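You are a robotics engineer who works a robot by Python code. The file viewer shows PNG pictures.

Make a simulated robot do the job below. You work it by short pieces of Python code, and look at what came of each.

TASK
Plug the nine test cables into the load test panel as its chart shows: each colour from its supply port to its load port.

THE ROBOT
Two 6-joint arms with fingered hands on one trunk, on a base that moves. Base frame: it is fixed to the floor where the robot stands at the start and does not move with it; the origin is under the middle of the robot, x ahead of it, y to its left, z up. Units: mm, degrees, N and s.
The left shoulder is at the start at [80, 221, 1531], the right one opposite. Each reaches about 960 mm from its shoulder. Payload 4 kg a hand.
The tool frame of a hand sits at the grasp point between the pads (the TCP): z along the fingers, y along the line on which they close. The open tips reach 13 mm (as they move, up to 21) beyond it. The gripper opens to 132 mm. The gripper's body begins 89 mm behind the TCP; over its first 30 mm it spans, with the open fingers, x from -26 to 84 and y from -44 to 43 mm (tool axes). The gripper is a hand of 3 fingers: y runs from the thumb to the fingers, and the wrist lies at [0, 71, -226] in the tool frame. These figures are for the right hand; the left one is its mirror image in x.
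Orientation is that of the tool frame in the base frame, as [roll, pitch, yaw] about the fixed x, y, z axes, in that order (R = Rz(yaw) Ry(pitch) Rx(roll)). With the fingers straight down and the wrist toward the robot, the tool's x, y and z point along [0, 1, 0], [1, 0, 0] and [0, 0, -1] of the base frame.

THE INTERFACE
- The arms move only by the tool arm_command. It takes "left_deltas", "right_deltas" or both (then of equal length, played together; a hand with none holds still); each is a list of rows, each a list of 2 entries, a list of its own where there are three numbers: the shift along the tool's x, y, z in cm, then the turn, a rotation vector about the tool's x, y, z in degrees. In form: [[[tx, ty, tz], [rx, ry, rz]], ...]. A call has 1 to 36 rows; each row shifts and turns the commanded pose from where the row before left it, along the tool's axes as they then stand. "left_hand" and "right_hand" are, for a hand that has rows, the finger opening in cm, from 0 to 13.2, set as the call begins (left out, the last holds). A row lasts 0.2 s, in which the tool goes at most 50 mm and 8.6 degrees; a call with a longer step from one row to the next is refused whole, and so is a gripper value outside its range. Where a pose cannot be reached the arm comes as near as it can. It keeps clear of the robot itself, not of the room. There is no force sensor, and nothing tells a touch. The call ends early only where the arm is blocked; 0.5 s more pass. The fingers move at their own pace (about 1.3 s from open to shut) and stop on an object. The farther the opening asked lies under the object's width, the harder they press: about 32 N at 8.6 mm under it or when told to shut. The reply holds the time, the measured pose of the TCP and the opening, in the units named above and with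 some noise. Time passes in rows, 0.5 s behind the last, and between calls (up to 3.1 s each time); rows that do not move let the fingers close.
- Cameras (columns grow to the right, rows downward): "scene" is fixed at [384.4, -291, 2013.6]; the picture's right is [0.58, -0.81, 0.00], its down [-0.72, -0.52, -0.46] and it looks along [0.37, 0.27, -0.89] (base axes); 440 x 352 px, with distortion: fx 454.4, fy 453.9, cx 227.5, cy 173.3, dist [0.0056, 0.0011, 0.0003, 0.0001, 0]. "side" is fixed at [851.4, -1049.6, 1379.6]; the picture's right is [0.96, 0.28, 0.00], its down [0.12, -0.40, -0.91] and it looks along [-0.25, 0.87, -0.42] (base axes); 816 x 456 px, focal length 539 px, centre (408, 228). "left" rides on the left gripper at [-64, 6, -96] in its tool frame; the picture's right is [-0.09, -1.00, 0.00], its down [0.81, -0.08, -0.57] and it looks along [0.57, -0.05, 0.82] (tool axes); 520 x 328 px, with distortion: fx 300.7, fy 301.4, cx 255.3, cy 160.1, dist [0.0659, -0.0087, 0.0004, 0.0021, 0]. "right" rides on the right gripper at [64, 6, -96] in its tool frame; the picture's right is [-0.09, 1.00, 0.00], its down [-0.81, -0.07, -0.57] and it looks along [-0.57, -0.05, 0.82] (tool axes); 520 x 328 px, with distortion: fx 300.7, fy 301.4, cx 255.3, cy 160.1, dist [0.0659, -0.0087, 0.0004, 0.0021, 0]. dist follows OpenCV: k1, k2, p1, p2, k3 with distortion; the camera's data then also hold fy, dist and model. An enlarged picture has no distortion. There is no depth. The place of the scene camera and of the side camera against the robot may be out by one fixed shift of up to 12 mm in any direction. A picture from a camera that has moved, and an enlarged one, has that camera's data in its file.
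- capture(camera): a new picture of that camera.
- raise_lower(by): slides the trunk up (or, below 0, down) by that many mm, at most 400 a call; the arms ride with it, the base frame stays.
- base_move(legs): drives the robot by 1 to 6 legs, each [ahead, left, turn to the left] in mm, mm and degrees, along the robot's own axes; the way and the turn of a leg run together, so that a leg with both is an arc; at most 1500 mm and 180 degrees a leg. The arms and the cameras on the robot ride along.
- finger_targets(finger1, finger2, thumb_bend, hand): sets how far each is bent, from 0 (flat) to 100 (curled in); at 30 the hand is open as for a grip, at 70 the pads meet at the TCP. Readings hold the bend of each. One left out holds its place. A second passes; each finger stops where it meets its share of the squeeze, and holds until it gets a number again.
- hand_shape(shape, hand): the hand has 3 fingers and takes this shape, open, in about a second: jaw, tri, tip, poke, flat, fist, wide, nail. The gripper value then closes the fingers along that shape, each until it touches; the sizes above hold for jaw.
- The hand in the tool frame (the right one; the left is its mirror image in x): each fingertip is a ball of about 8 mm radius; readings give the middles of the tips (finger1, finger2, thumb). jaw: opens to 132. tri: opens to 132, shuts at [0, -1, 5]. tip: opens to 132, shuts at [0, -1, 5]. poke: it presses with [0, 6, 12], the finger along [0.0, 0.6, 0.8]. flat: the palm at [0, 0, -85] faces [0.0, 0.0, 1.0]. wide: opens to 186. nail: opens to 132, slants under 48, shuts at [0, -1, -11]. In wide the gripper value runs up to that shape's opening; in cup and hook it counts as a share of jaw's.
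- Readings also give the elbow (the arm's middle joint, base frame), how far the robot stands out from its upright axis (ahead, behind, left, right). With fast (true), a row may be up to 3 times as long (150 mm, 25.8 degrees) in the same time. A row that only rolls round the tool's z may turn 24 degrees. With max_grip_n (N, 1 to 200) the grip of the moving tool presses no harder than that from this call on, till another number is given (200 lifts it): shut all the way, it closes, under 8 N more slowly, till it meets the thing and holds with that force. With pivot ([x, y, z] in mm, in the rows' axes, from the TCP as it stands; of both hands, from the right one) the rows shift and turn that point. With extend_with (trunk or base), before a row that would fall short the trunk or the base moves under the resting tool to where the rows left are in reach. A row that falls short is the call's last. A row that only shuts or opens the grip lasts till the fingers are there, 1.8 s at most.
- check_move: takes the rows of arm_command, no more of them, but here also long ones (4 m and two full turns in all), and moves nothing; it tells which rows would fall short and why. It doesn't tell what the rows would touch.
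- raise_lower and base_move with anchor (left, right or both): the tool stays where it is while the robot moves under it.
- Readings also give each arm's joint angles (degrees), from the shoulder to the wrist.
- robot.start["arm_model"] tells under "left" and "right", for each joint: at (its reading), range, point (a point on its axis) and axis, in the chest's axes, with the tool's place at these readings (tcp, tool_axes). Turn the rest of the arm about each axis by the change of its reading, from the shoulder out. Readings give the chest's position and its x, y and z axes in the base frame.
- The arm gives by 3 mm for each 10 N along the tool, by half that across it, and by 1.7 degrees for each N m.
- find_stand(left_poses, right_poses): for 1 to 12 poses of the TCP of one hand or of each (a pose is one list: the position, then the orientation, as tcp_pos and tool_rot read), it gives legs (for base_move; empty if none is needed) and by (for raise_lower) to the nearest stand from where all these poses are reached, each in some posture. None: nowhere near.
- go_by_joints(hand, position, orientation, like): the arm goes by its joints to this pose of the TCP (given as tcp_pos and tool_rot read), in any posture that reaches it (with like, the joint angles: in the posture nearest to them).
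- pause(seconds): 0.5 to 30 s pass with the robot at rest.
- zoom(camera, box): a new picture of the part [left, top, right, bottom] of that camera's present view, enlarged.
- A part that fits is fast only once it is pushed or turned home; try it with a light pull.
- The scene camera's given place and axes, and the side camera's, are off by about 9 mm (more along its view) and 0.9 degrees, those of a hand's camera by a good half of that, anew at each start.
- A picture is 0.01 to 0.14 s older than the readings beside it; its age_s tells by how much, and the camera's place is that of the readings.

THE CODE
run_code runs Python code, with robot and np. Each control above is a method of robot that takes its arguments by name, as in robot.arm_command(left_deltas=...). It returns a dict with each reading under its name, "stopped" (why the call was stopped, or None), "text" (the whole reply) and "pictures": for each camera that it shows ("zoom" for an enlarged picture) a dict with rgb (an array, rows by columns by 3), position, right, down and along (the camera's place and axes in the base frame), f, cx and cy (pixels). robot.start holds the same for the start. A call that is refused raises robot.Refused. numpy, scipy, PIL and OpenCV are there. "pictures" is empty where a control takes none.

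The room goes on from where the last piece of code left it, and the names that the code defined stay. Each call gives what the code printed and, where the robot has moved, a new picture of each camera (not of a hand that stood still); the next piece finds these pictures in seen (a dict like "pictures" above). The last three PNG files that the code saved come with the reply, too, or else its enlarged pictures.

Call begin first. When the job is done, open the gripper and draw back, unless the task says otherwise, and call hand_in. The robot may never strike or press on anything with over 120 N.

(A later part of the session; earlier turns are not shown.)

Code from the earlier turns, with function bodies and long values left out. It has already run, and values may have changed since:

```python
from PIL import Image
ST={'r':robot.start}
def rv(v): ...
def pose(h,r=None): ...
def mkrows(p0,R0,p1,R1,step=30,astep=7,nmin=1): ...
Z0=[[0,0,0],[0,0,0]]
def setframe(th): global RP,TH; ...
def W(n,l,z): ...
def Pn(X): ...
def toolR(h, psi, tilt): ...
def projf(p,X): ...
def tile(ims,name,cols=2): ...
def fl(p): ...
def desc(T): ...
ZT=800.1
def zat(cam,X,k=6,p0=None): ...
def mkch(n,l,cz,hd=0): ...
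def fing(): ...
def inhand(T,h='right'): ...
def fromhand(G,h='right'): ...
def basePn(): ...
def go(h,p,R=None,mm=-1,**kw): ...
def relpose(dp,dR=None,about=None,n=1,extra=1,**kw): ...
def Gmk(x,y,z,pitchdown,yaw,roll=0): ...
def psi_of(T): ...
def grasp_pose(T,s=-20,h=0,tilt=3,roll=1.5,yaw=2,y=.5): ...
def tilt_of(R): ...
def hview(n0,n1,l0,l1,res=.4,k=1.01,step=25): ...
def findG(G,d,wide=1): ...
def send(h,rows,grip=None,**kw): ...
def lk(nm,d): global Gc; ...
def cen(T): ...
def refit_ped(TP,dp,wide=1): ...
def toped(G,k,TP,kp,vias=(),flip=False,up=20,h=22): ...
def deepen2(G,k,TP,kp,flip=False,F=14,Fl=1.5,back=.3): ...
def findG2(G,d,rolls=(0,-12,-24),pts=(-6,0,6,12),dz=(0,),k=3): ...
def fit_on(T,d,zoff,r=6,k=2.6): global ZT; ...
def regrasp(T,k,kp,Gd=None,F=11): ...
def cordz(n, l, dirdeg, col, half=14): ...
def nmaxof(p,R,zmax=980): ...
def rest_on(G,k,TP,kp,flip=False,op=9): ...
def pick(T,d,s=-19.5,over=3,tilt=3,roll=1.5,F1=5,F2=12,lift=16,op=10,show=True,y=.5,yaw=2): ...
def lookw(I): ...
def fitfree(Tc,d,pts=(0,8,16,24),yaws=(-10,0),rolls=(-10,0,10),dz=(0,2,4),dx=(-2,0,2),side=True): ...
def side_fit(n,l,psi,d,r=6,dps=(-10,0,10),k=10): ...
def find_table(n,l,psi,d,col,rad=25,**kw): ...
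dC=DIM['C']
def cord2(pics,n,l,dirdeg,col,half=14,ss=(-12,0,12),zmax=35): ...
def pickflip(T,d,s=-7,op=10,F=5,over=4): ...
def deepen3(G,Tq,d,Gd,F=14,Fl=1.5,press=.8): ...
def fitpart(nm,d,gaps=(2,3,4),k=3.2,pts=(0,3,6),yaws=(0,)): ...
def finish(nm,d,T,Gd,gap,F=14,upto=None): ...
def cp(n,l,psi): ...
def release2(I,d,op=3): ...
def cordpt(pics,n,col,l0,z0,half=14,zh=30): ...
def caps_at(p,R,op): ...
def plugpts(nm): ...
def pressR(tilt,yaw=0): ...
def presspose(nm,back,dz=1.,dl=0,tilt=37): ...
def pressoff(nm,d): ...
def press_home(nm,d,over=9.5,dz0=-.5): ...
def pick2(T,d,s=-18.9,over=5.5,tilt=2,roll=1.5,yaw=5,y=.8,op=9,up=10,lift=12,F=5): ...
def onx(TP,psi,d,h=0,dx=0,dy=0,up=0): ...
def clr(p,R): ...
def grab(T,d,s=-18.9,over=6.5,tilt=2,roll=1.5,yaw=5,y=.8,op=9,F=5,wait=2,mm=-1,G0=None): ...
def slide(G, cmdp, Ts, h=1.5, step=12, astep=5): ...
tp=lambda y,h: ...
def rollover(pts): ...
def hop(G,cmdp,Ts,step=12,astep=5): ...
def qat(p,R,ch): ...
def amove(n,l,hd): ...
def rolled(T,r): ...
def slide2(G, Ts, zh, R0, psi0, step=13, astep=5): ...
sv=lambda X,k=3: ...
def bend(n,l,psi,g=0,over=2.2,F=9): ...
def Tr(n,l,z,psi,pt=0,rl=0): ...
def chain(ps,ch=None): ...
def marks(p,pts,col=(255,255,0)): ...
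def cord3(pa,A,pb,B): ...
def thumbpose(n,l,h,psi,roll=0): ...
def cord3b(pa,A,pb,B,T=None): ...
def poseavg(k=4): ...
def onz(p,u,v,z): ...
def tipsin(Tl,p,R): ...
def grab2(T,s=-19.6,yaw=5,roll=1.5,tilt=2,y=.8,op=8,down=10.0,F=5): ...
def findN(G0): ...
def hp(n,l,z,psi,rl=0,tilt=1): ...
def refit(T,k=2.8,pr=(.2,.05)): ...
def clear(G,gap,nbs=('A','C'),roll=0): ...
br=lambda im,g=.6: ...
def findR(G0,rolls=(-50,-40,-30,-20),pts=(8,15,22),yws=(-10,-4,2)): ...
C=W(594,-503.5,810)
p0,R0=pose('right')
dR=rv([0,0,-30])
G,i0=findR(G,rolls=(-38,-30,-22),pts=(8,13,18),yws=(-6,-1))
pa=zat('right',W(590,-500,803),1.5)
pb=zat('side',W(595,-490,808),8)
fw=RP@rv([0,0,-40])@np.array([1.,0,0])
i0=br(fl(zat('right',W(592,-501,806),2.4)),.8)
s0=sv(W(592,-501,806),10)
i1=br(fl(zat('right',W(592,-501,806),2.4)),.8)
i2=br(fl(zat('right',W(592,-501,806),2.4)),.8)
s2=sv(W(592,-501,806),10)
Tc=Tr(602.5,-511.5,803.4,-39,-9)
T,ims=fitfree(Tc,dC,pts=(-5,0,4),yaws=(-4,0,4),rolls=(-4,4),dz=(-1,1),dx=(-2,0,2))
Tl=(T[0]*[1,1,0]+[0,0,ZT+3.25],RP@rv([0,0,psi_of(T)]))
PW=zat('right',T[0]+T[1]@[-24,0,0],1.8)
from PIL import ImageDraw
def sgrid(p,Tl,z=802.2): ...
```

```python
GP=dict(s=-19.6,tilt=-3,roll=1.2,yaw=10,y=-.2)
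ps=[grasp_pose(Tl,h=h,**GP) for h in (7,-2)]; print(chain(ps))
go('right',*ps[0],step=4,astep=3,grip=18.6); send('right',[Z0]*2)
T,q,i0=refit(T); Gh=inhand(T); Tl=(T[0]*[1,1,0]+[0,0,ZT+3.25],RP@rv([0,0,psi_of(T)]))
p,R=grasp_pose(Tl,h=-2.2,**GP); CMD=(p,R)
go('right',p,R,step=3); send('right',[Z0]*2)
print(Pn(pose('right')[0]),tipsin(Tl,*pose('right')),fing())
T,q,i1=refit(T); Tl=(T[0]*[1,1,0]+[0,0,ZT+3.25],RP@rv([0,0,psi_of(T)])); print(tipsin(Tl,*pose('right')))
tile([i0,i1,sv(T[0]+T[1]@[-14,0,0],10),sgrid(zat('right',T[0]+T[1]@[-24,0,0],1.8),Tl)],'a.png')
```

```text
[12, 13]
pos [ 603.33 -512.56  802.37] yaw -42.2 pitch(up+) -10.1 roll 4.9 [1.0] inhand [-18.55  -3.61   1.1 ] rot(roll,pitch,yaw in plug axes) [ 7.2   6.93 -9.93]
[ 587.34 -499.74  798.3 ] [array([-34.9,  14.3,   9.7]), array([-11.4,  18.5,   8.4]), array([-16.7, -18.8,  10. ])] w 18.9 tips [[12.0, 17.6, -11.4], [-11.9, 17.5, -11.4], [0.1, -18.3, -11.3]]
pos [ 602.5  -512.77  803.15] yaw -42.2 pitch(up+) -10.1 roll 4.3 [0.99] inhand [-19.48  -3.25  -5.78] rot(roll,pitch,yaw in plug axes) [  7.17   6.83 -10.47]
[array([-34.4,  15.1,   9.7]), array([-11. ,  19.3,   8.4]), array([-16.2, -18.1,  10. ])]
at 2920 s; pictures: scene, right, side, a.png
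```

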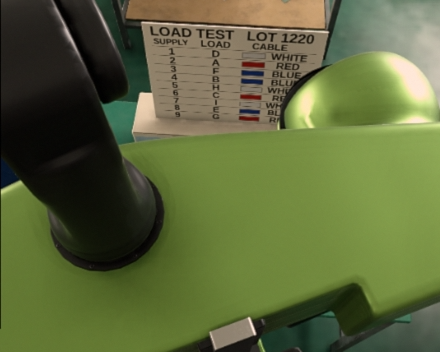

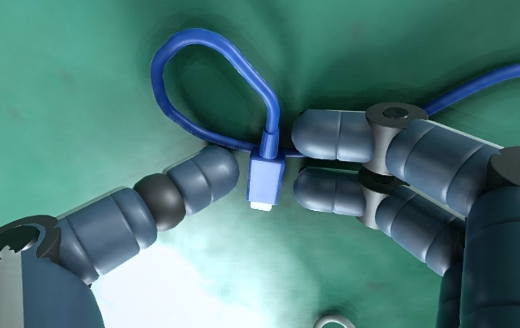

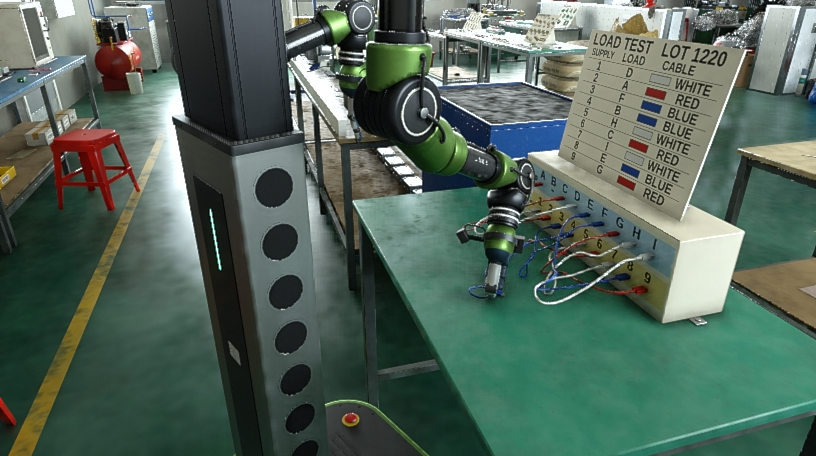

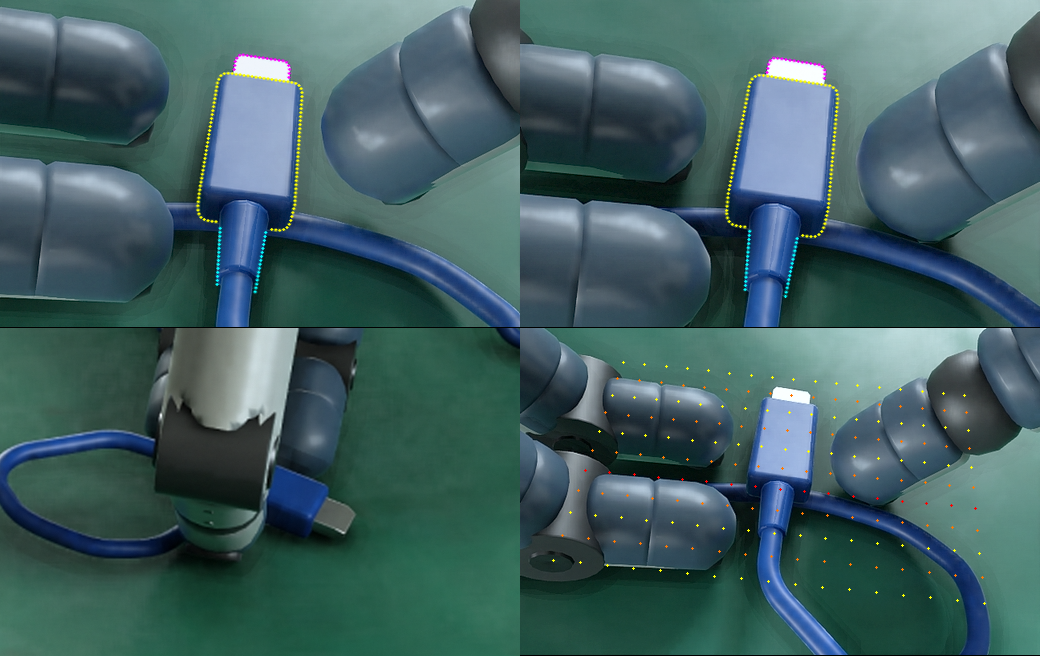

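```python
G=inhand(T)
send('right',[Z0],grip=0,max_grip_n=4); send('right',[Z0]*3)
print(Pn(pose('right')[0]),fing())
G,q,i0=findG(Gmk(G[0][0],-2.4,G[0][2]-.3,7,-6.5,3),dC,1)
p0,R0=pose('right')
send('right',mkrows(np.array([p0[0],p0[1],CMD[0][2]]),R0,p0+[0,0,8],R0,step=2.5)+[Z0]*2)
G,q,i1=findG(G,dC,.8); T=fromhand(G); print(desc(T),Pn(pose('right')[0]))
def dep(G): return [round(float((G[0]+G[1]@[s,y,0])[2]),1) for s,y in ((G[0][0]+10.5,6),(G[0][0]+1.4,-6),(G[0][0]-13,2))]
print(dep(G))
tile([i0,i1,sv(T[0]+T[1]@[-14,0,0],10)],'a.png')
```

```text
[ 587.11 -499.72  798.4 ] w 7.4 tips [[11.5, 11.4, -11.5], [-11.6, 11.1, -10.9], [-0.2, -13.4, -11.7]]
inhand [-19.07  -2.69  -6.3 ] rot(roll,pitch,yaw in plug axes) [ 4.8   8.32 -7.85] [1.0] w 7.4 tips [[11.5, 11.4, -11.5], [-11.6, 11.1, -10.9], [-0.2, -13.4, -11.7]]
inhand [-19.16  -2.65  -5.33] rot(roll,pitch,yaw in plug axes) [ 6.27  9.2  -7.9 ] [0.98] w 7.0 tips [[11.5, 11.4, -11.5], [-12.0, 11.4, -10.4], [-0.2, -13.4, -11.7]]
pos [ 602.53 -509.64  810.82] yaw -39.9 pitch(up+) -12.6 roll 3.7 [ 587.41 -497.19  806.5 ]
[-7.4, -7.7, -10.9]
at 2924 s; pictures: scene, right, side, a.png
```

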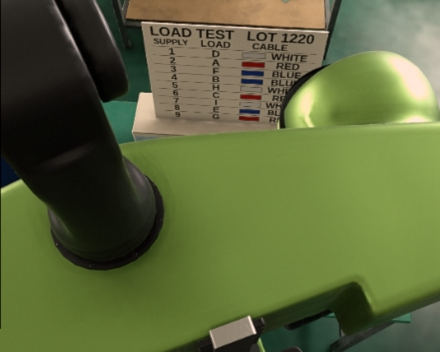

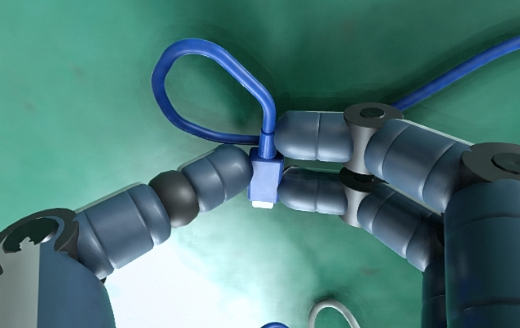

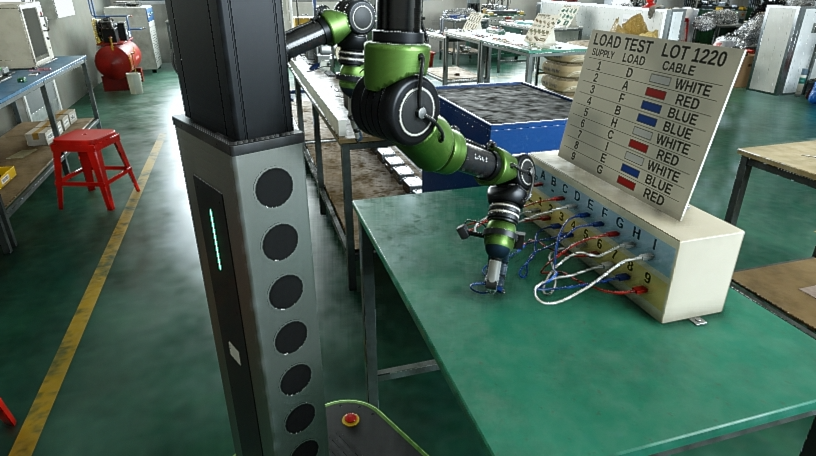

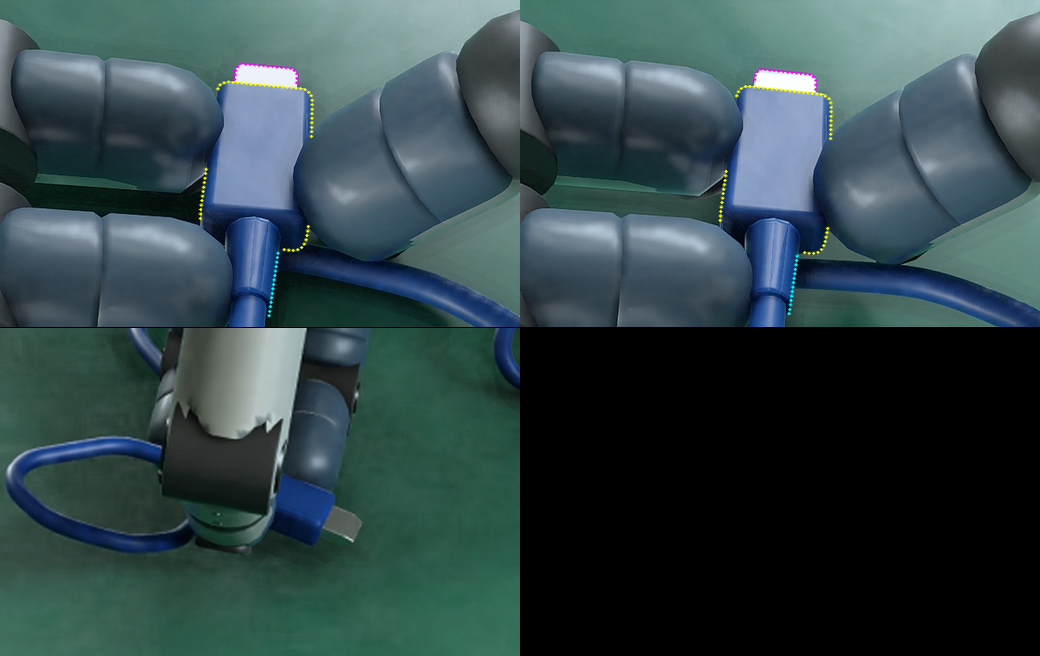

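```python
cz=ST['r']['chest position'][2]
for dz in (0,60,120):
    ch=mkch(*basePn()[:2],cz+dz,basePn()[2])
    print(dz)
    for psi in (-90,-60,-35,0,30,60,90):
        print('  ',psi,[qat(W(590,-497,806),toolR('right',psi,t),ch)[1] for t in (0,-15,-25,-32,-40)])
```

```text
0
   -90 [9, 9, 8, 7, 7]
   -60 [9, 8, 6, 6, 6]
   -35 [13, 10, 8, 8, 8]
   0 [24, 18, 15, 14, 9]
   30 [30, 26, 22, 18, 12]
   60 [32, 28, 25, 21, 16]
   90 [13, 30, 28, 25, 21]
60
   -90 [17, 16, 13, 10, 2]
   -60 [17, 14, 9, 3, -13]
   -35 [18, 14, 7, -3, -18]
   0 [20, 15, 8, -5, -20]
   30 [22, 17, 11, 3, -15]
   60 [23, 20, 15, 9, -6]
   90 [6, 22, 18, 14, 8]
120
   -90 [0, -7, -13, -20, -30]
   -60 [0, -11, -20, -28, -40]
   -35 [2, -12, -23, -33, -45]
   0 [6, -10, -23, -33, -47]
   30 [10, -1, -18, -29, -42]
   60 [12, 5, -11, -21, -34]
   90 [1, 10, 2, -11, -24]
at 2924 s; pictures: none, as the robot has not moved
```

```python
def tipX(G,p,R): return p+R@(G[0]+G[1]@[6.3,0,-1.25])
def tiltpose(n,l,h,psi,t,rl,G):
    R=toolR('right',psi,t)@rv([rl,0,0]); return W(n,l,ZT+h)-R@(G[0]+G[1]@[6.3,0,-1.25]),R
ps=[tiltpose(595,-508,16,-31,-10,1,G),tiltpose(578,-503,10,-28,-25,1,G),tiltpose(572,-500,4,-28,-35,1,G)]
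print(chain(ps))
for p,R in ps: go('right',p,R,step=6,astep=3.5)
send('right',[Z0])
G,q,i1=findG(G,dC,.8); T=fromhand(G); print(desc(T),Pn(pose('right')[0]),dep(G),Pn(tipX(G,*pose('right'))))
tile([i1,sv(T[0]+T[1]@[-10,0,0],10),sv(T[0]+W(30,0,50),3)],'a.png')
```

```text
[9, 6, 4]
inhand [-19.09  -2.64  -5.43] rot(roll,pitch,yaw in plug axes) [ 5.74  9.4  -7.87] [0.98] w 7.0 tips [[11.5, 11.4, -11.5], [-12.0, 11.4, -10.4], [-0.2, -13.4, -11.7]]
pos [ 568.12 -496.23  809.7 ] yaw -38.6 pitch(up+) -44.6 roll -2.1 [ 552.78 -485.19  816.3 ] [-7.4, -7.9, -11.0] [ 570.92 -498.52  804.39]
at 2928 s; pictures: scene, right, side, a.png
```

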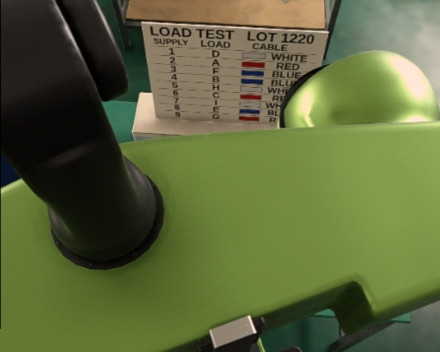

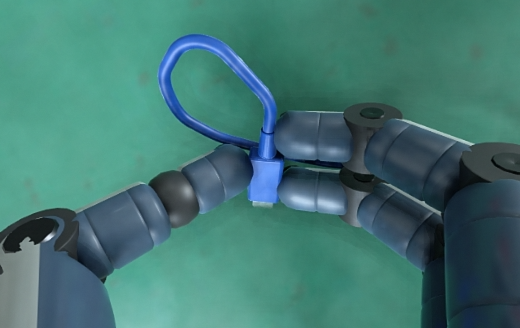

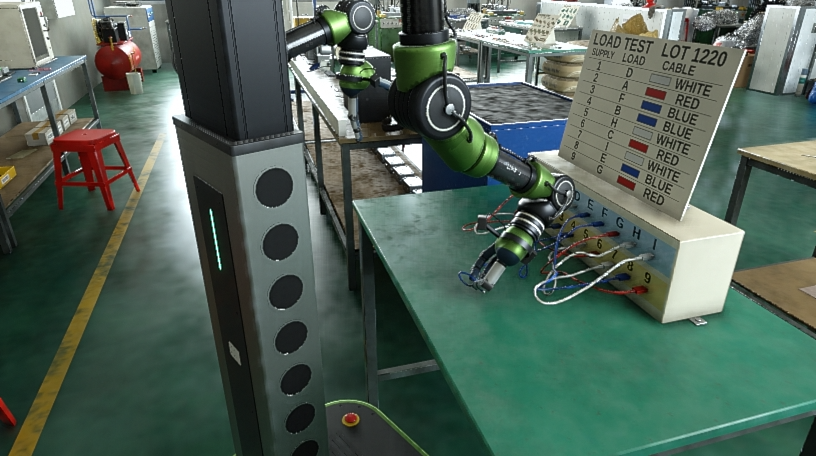

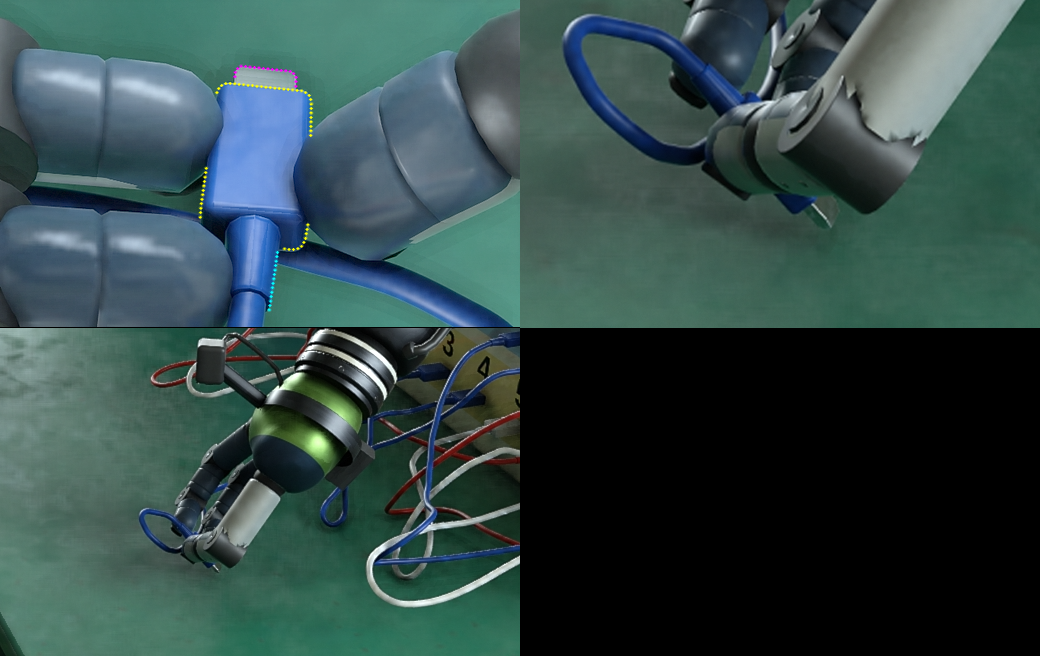

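```python
ims=[]
p0,R0=pose('right'); ACC=np.zeros(3)
for d_ in (6,2,2):
    dp=R0[:,2]*d_; relpose(dp,n=2,extra=1)
    G,q,i1=findG(G,dC,.8); print('   ',Pn(pose('right')[0]),dep(G),Pn(tipX(G,*pose('right')))); ims+=[i1,sv(fromhand(G)[0]+fromhand(G)[1]@[-10,0,0],10)]
    if q<.7 or G[0][0]>-17.3: break
tile(ims,'a.png')
```

```text
inhand [-19.07  -2.64  -5.44] rot(roll,pitch,yaw in plug axes) [ 6.08  9.47 -7.91] [0.95] w 7.0 tips [[11.5, 11.4, -11.5], [-12.0, 11.4, -10.4], [-0.2, -13.4, -11.7]]
    [ 550.1  -482.68  811.9 ] [-7.5, -7.9, -11.1] [ 568.21 -495.98  799.97]
inhand [-19.09  -2.61  -5.71] rot(roll,pitch,yaw in plug axes) [ 5.82  9.01 -7.8 ] [0.97] w 6.9 tips [[11.5, 11.4, -11.5], [-12.0, 11.4, -10.4], [-0.2, -13.4, -11.7]]
    [ 548.05 -482.56  811.  ] [-7.7, -8.1, -11.1] [ 566.4  -495.92  799.34]
inhand [-19.16  -2.7   -6.66] rot(roll,pitch,yaw in plug axes) [ 5.24  6.26 -7.78] [0.97] w 7.0 tips [[11.5, 11.4, -11.5], [-12.0, 11.4, -10.4], [-0.2, -13.4, -11.7]]
    [ 547.86 -482.68  809.5 ] [-8.2, -8.2, -10.5] [ 566.91 -496.53  798.75]
at 2931 s; pictures: scene, right, side, a.png
```

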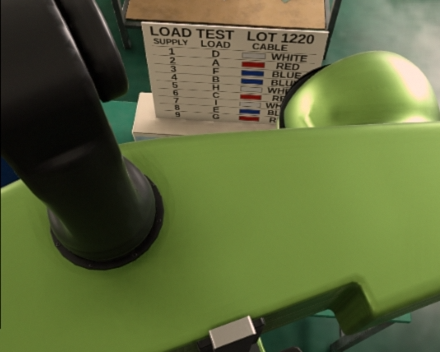

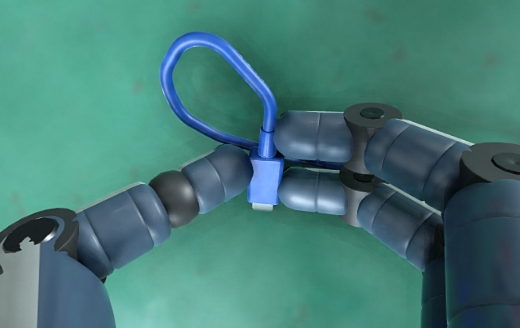

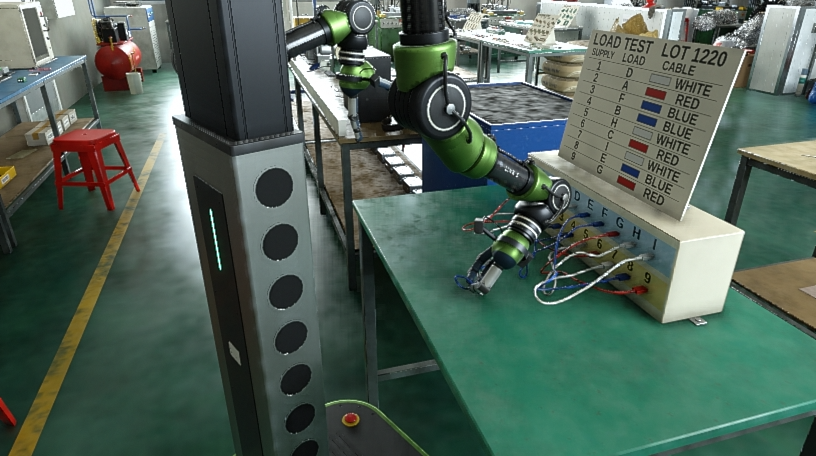

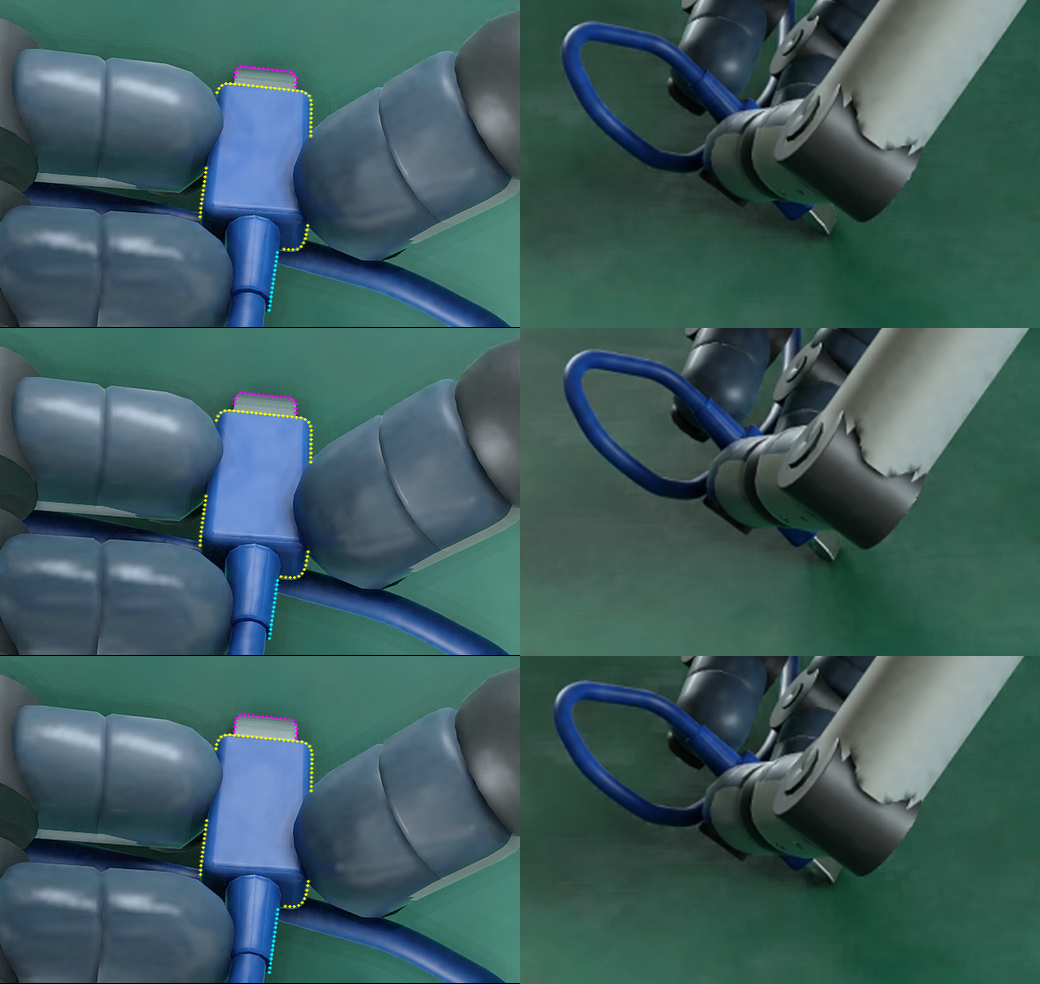

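```python
ims=[]
for d_ in (2,2):
    dp=R0[:,2]*d_; relpose(dp,n=2,extra=1)
    G,q,i1=findG((G[0]+[0,0,-1],G[1]@rv([0,-3,0])),dC,.8); print('   ',Pn(pose('right')[0]),dep(G),Pn(tipX(G,*pose('right')))); ims+=[i1,sv(fromhand(G)[0]+fromhand(G)[1]@[-10,0,0],10)]
    if q<.7 or G[0][0]>-17.3: break
tile(ims,'a.png')
```

```text
inhand [-19.23  -2.74  -8.87] rot(roll,pitch,yaw in plug axes) [ 2.36 -1.98 -7.45] [0.97] w 6.9 tips [[11.5, 11.4, -11.5], [-12.0, 11.2, -11.0], [-0.2, -13.4, -11.7]]
    [ 546.38 -483.52  808.1 ] [-8.9, -8.0, -7.9] [ 567.15 -498.46  799.73]
inhand [-19.55  -3.15  -9.67] rot(roll,pitch,yaw in plug axes) [-0.11 -6.13 -8.3 ] [0.99] w 6.9 tips [[12.3, 10.3, -10.8], [-12.0, 11.2, -11.0], [-0.2, -13.4, -11.7]]
    [ 545.74 -481.35  806.8 ] [-8.7, -7.7, -6.2] [ 567.22 -497.21  799.33]
at 2932 s; pictures: scene, right, side, a.png
```

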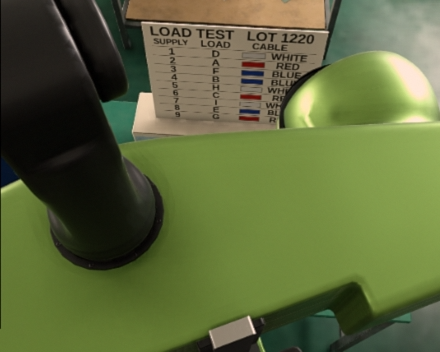

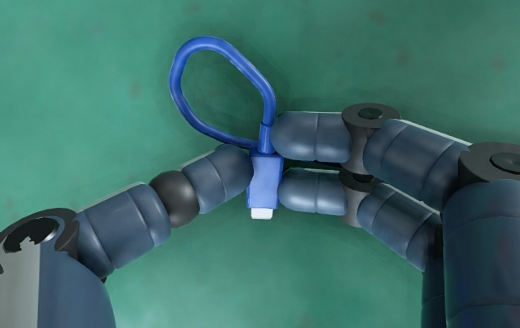

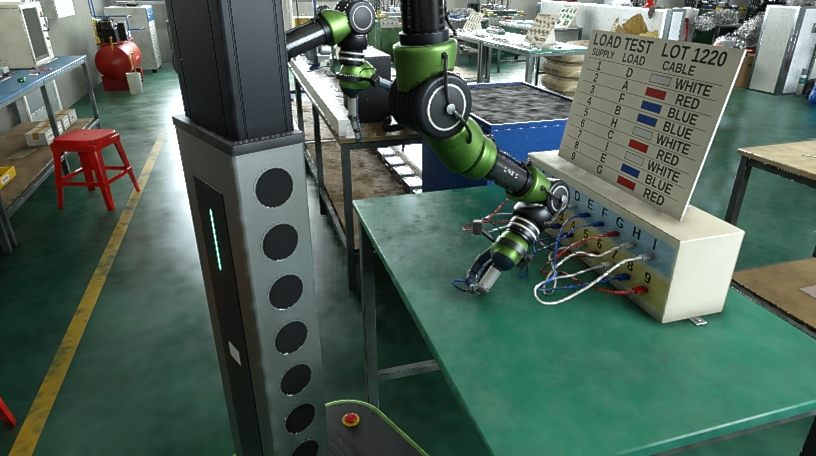

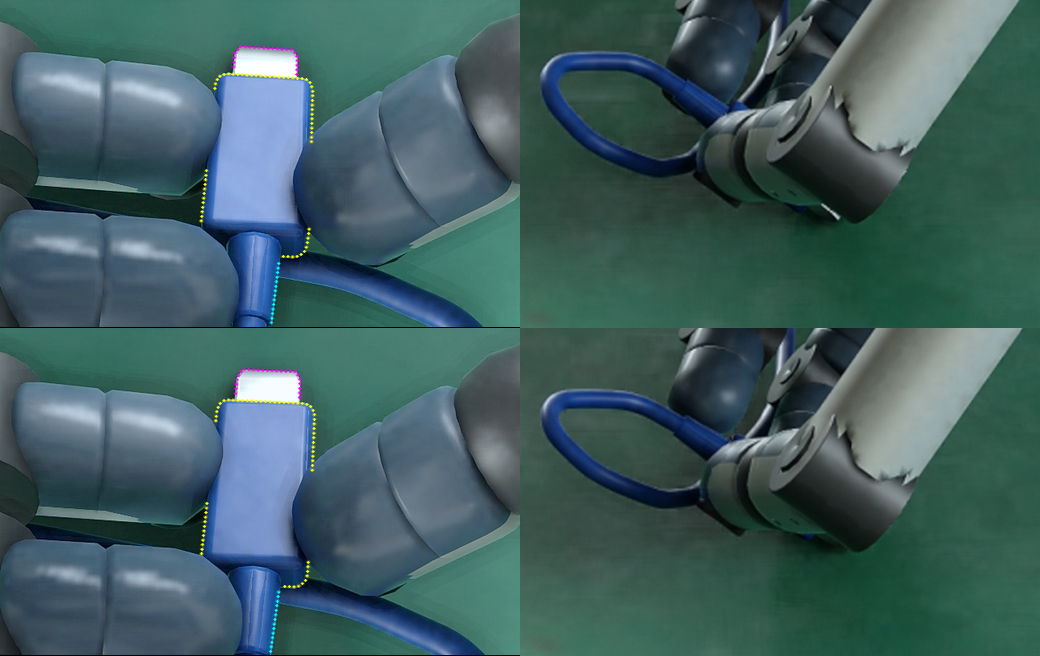

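```python
relpose(-R0[:,2]*7,n=3)
def hpose(n,l,z,psi,t,rl): return W(n,l,z),toolR('right',psi,t)@rv([rl,0,0])
ps=[hpose(560,-487,816,-29,-20,1),hpose(580,-496,811,-31,-5,1),hpose(585,-498,805,-32,0,1.2)]
print(chain(ps))
for p,R in ps: go('right',p,R,step=6,astep=4)
send('right',[Z0])
G,q,i1=findG(G,dC,.8); T=fromhand(G); print(desc(T),Pn(pose('right')[0]),dep(G))
tile([i1,sv(T[0]+T[1]@[-20,0,0],10),br(fl(zat('right',T[0]+T[1]@[-24,0,0],1.6)),.8)],'a.png')
```

```text
[5, 7, 11]
inhand [-20.86  -2.91  -7.39] rot(roll,pitch,yaw in plug axes) [-4.33 -7.86 -8.11] [0.94] w 6.7 tips [[12.3, 10.3, -10.8], [-12.2, 11.1, -10.9], [-0.2, -13.4, -11.7]]
pos [ 601.1  -513.43  813.12] yaw -39.6 pitch(up+) 8.5 roll -5.0 [ 584.88 -500.08  805.6 ] [-5.5, -5.0, -2.5]
at 2937 s; pictures: scene, right, side, a.png
```

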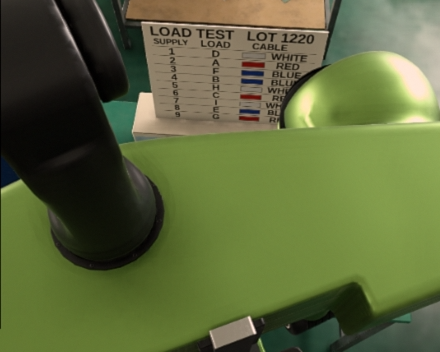

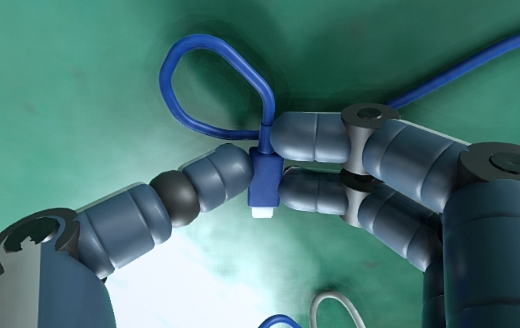

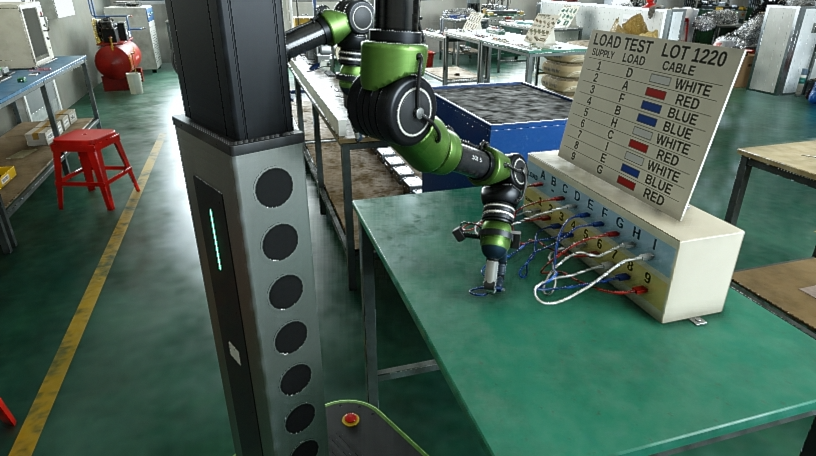

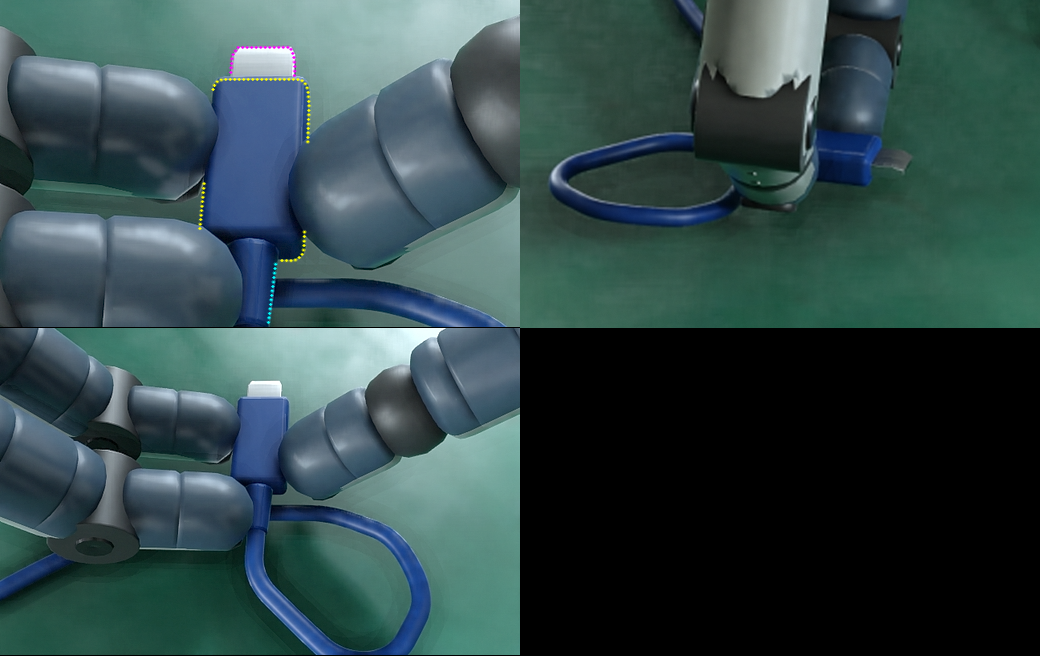

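```python
p0,R0=pose('right'); fw=-R0[:,0]*[1,1,0]
relpose(-2.5*fw+[0,0,-1],rv([0,0,18]),p0,n=6); send('right',[Z0])
G,q,i1=findG(Gmk(-19.6,-3,-9.3,-7,-8,-3),dC,.6); T=fromhand(G); print(desc(T),Pn(pose('right')[0]),dep(G))
Tl=(T[0]*[1,1,0]+[0,0,ZT+3.25],RP@rv([0,0,psi_of(T)])); print(tipsin(Tl,*pose('right')))
tile([i1,sv(T[0]+T[1]@[-20,0,0],10),sgrid(zat('right',T[0]+T[1]@[-24,0,0],1.6),Tl)],'a.png')
```

```text
inhand [-20.    -2.92  -8.6 ] rot(roll,pitch,yaw in plug axes) [-2.65 -6.1  -8.  ] [0.94] w 6.7 tips [[12.3, 10.3, -10.8], [-12.2, 11.1, -10.9], [-0.2, -13.4, -11.7]]
pos [ 602.91 -506.45  813.97] yaw -21.9 pitch(up+) 6.5 roll -3.7 [ 584.18 -498.94  805.3 ] [-7.3, -6.8, -4.9]
[array([-33.8,   8.8,  15.7]), array([-9.6, 12.9, 15.8]), array([-18.2, -13. ,  17.2])]
at 2939 s; pictures: scene, right, side, a.png
```

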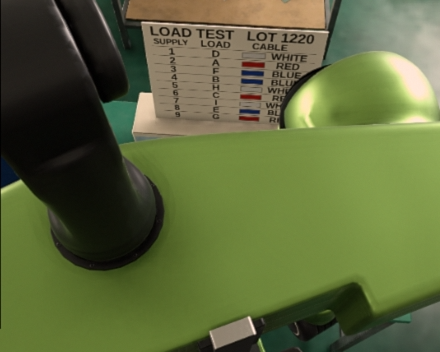

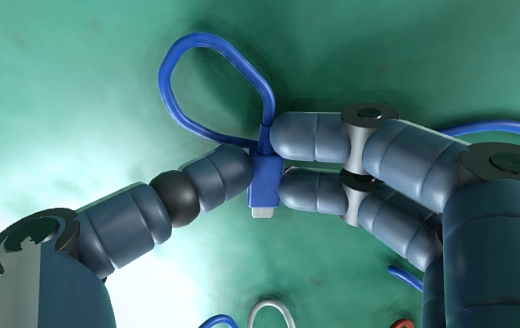

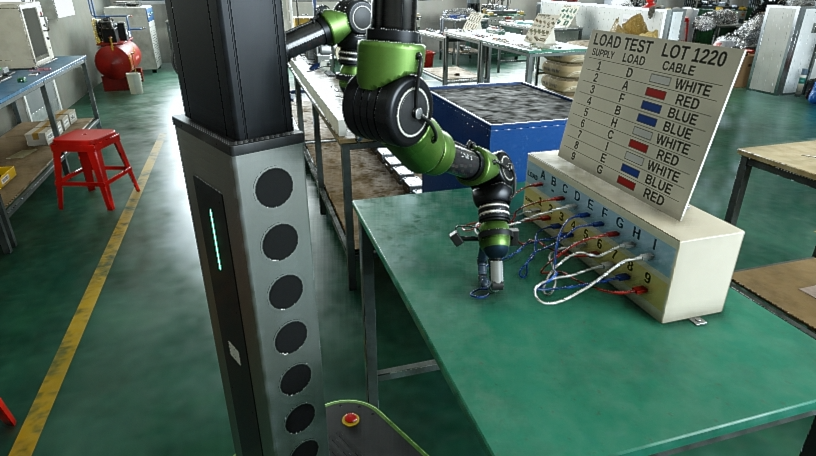

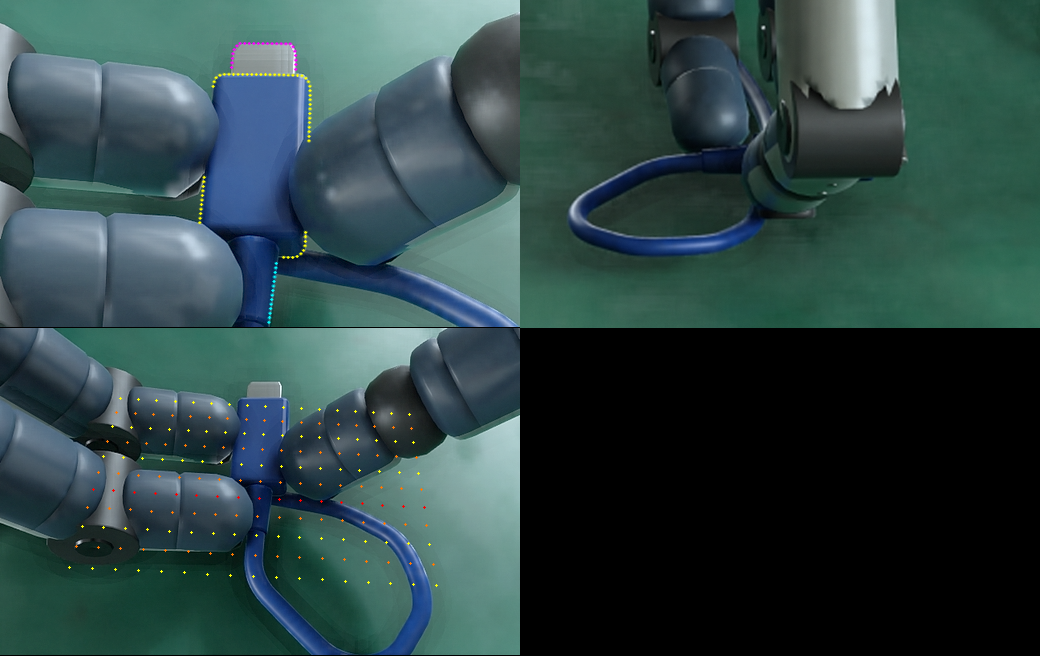

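```python
p0,R0=pose('right'); fw=-R0[:,0]*[1,1,0]
relpose(3*fw,n=2); relpose(W(0,0,-3),n=2); send('right',[Z0])
G,q,i1=findG(Gmk(-19.6,-3,-9.3,-7,-8,-3),dC,.6); T=fromhand(G); print(desc(T),Pn(pose('right')[0]),dep(G))
Tl=(T[0]*[1,1,0]+[0,0,ZT+3.25],RP@rv([0,0,psi_of(T)])); print(tipsin(Tl,*pose('right')))
tile([i1,sv(T[0]+T[1]@[-20,0,0],10),sgrid(zat('right',T[0]+T[1]@[-24,0,0],1.6),Tl)],'a.png')
```

```text
inhand [-19.92  -2.9   -8.71] rot(roll,pitch,yaw in plug axes) [-4.01 -5.04 -7.72] [0.94] w 6.7 tips [[12.3, 10.3, -10.8], [-12.2, 11.1, -10.9], [-0.2, -13.4, -11.7]]
pos [ 604.7  -506.64  809.98] yaw -21.6 pitch(up+) 5.5 roll -5.2 [ 586.04 -499.16  801.2 ] [-7.5, -7.4, -5.5]
[array([-33.7,   9. ,  11.6]), array([-9.5, 12.9, 11.7]), array([-18.2, -12.9,  13.1])]
at 2941 s; pictures: scene, right, side, a.png
```

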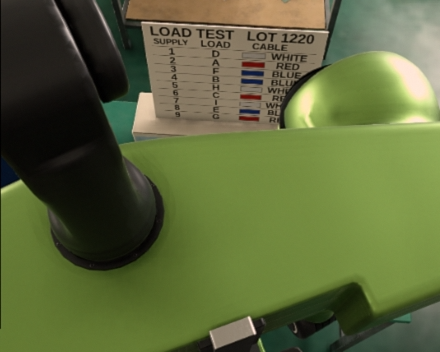

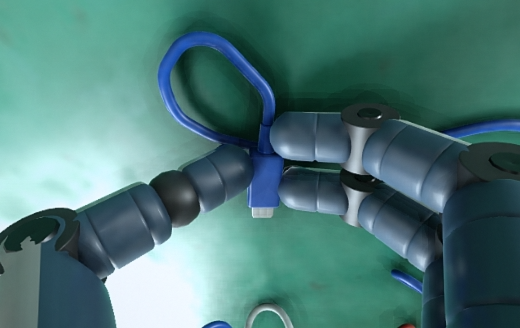

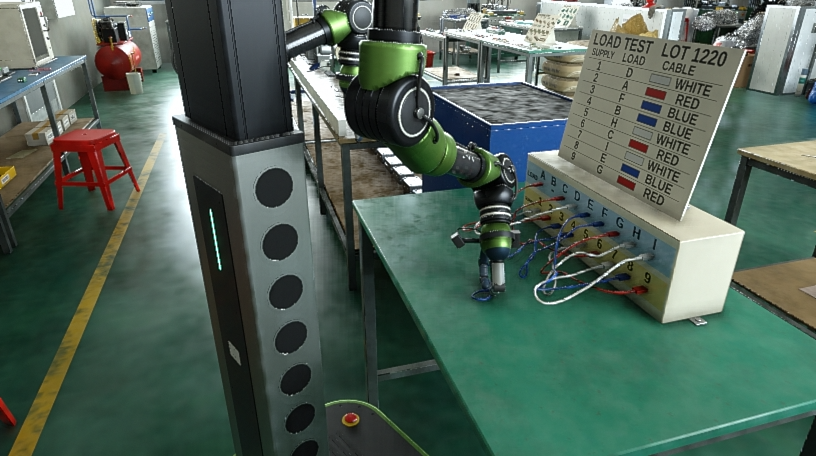

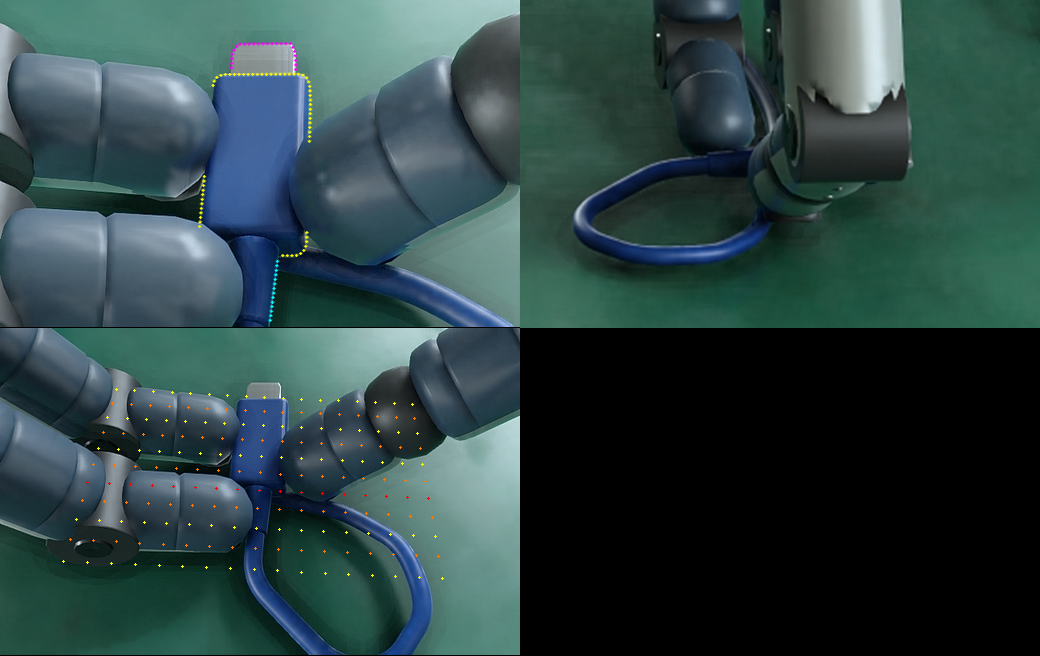

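```python
p0,R0=pose('right'); fw=-R0[:,0]*[1,1,0]
relpose(1.5*fw,rv([0,0,-5]),p0,n=2)
ims=[]
for d_ in (2,2):
    relpose(W(0,0,-d_),n=2,extra=1)
    G,q,i1=findG((G[0],G[1]@rv([0,3,0])),dC,.7); T=fromhand(G); print('   ',Pn(pose('right')[0]),dep(G))
    Tl=(T[0]*[1,1,0]+[0,0,ZT+3.25],RP@rv([0,0,psi_of(T)]))
    ims+=[i1,sv(T[0]+T[1]@[-20,0,0],10)]
tile(ims+[sgrid(zat('right',T[0]+T[1]@[-24,0,0],1.6),Tl)],'a.png')
```

```text
inhand [-19.86  -2.76  -9.08] rot(roll,pitch,yaw in plug axes) [-5.13 -5.17 -7.44] [0.9] w 6.7 tips [[12.3, 10.3, -10.8], [-11.5, 12.5, -9.8], [-0.2, -13.4, -11.7]]
    [ 588.14 -498.47  800.  ] [-7.7, -7.8, -5.8]
inhand [-19.87  -2.76  -9.32] rot(roll,pitch,yaw in plug axes) [-6.55 -5.14 -7.29] [0.9] w 7.4 tips [[12.3, 10.3, -10.8], [-11.5, 12.5, -9.8], [-0.7, -13.8, -12.9]]
    [ 589.15 -498.17  798.6 ] [-7.8, -8.2, -5.9]
at 2944 s; pictures: scene, right, side, a.png
```

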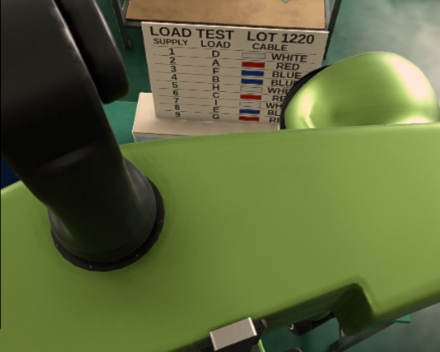

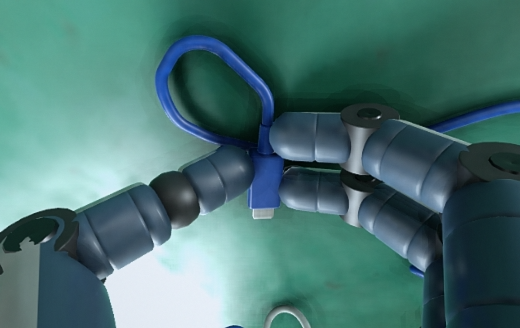

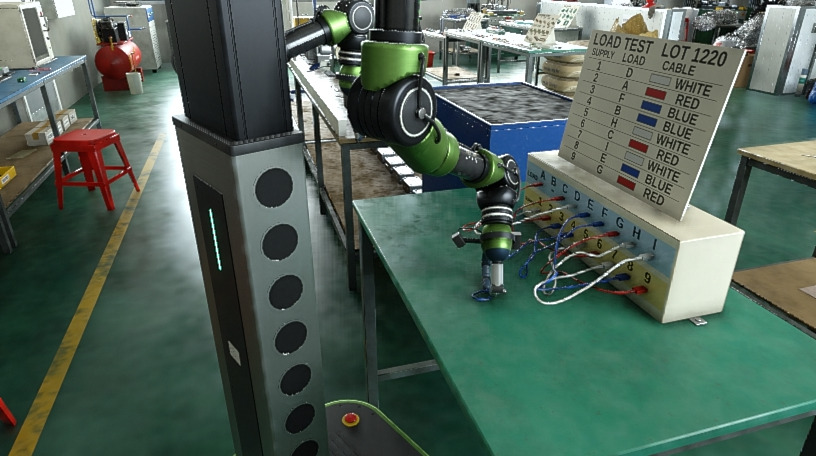

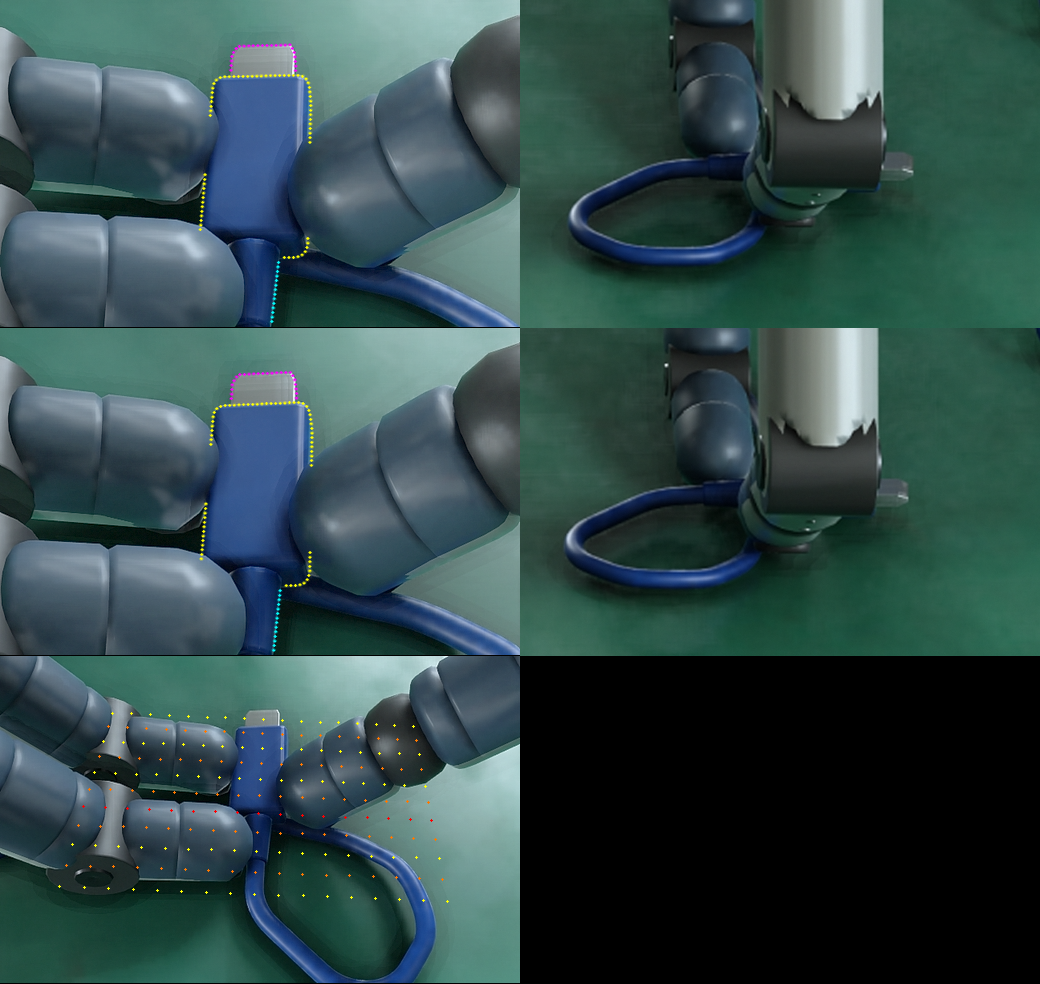

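```python
ims=[]
send('right',[Z0]*3,grip=0,max_grip_n=1.5)
for d_ in (0,1.5):
    if d_: relpose(W(0,0,-d_),n=2,extra=1)
    G,q,i1=findG((G[0],G[1]@rv([0,3,0])),dC,.9); T=fromhand(G); print('   ',Pn(pose('right')[0]),dep(G))
    ims+=[i1,sv(T[0]+T[1]@[-20,0,0],10)]
tile(ims,'a.png')
```

```text
inhand [-19.7   -2.95  -9.57] rot(roll,pitch,yaw in plug axes) [-5.87 -5.48 -7.48] [0.89] w 7.7 tips [[12.3, 10.3, -10.8], [-11.5, 12.5, -9.8], [-0.7, -13.8, -12.9]]
    [ 589.23 -497.86  798.6 ] [-8.1, -8.3, -6.1]
inhand [-19.5   -2.88 -10.15] rot(roll,pitch,yaw in plug axes) [-8.2  -5.57 -7.32] [0.91] w 7.9 tips [[12.3, 10.3, -10.8], [-11.5, 12.5, -9.8], [-0.7, -13.8, -12.9]]
    [ 587.95 -498.95  798.1 ] [-8.4, -9.1, -6.5]
at 2945 s; pictures: scene, side, a.png
```

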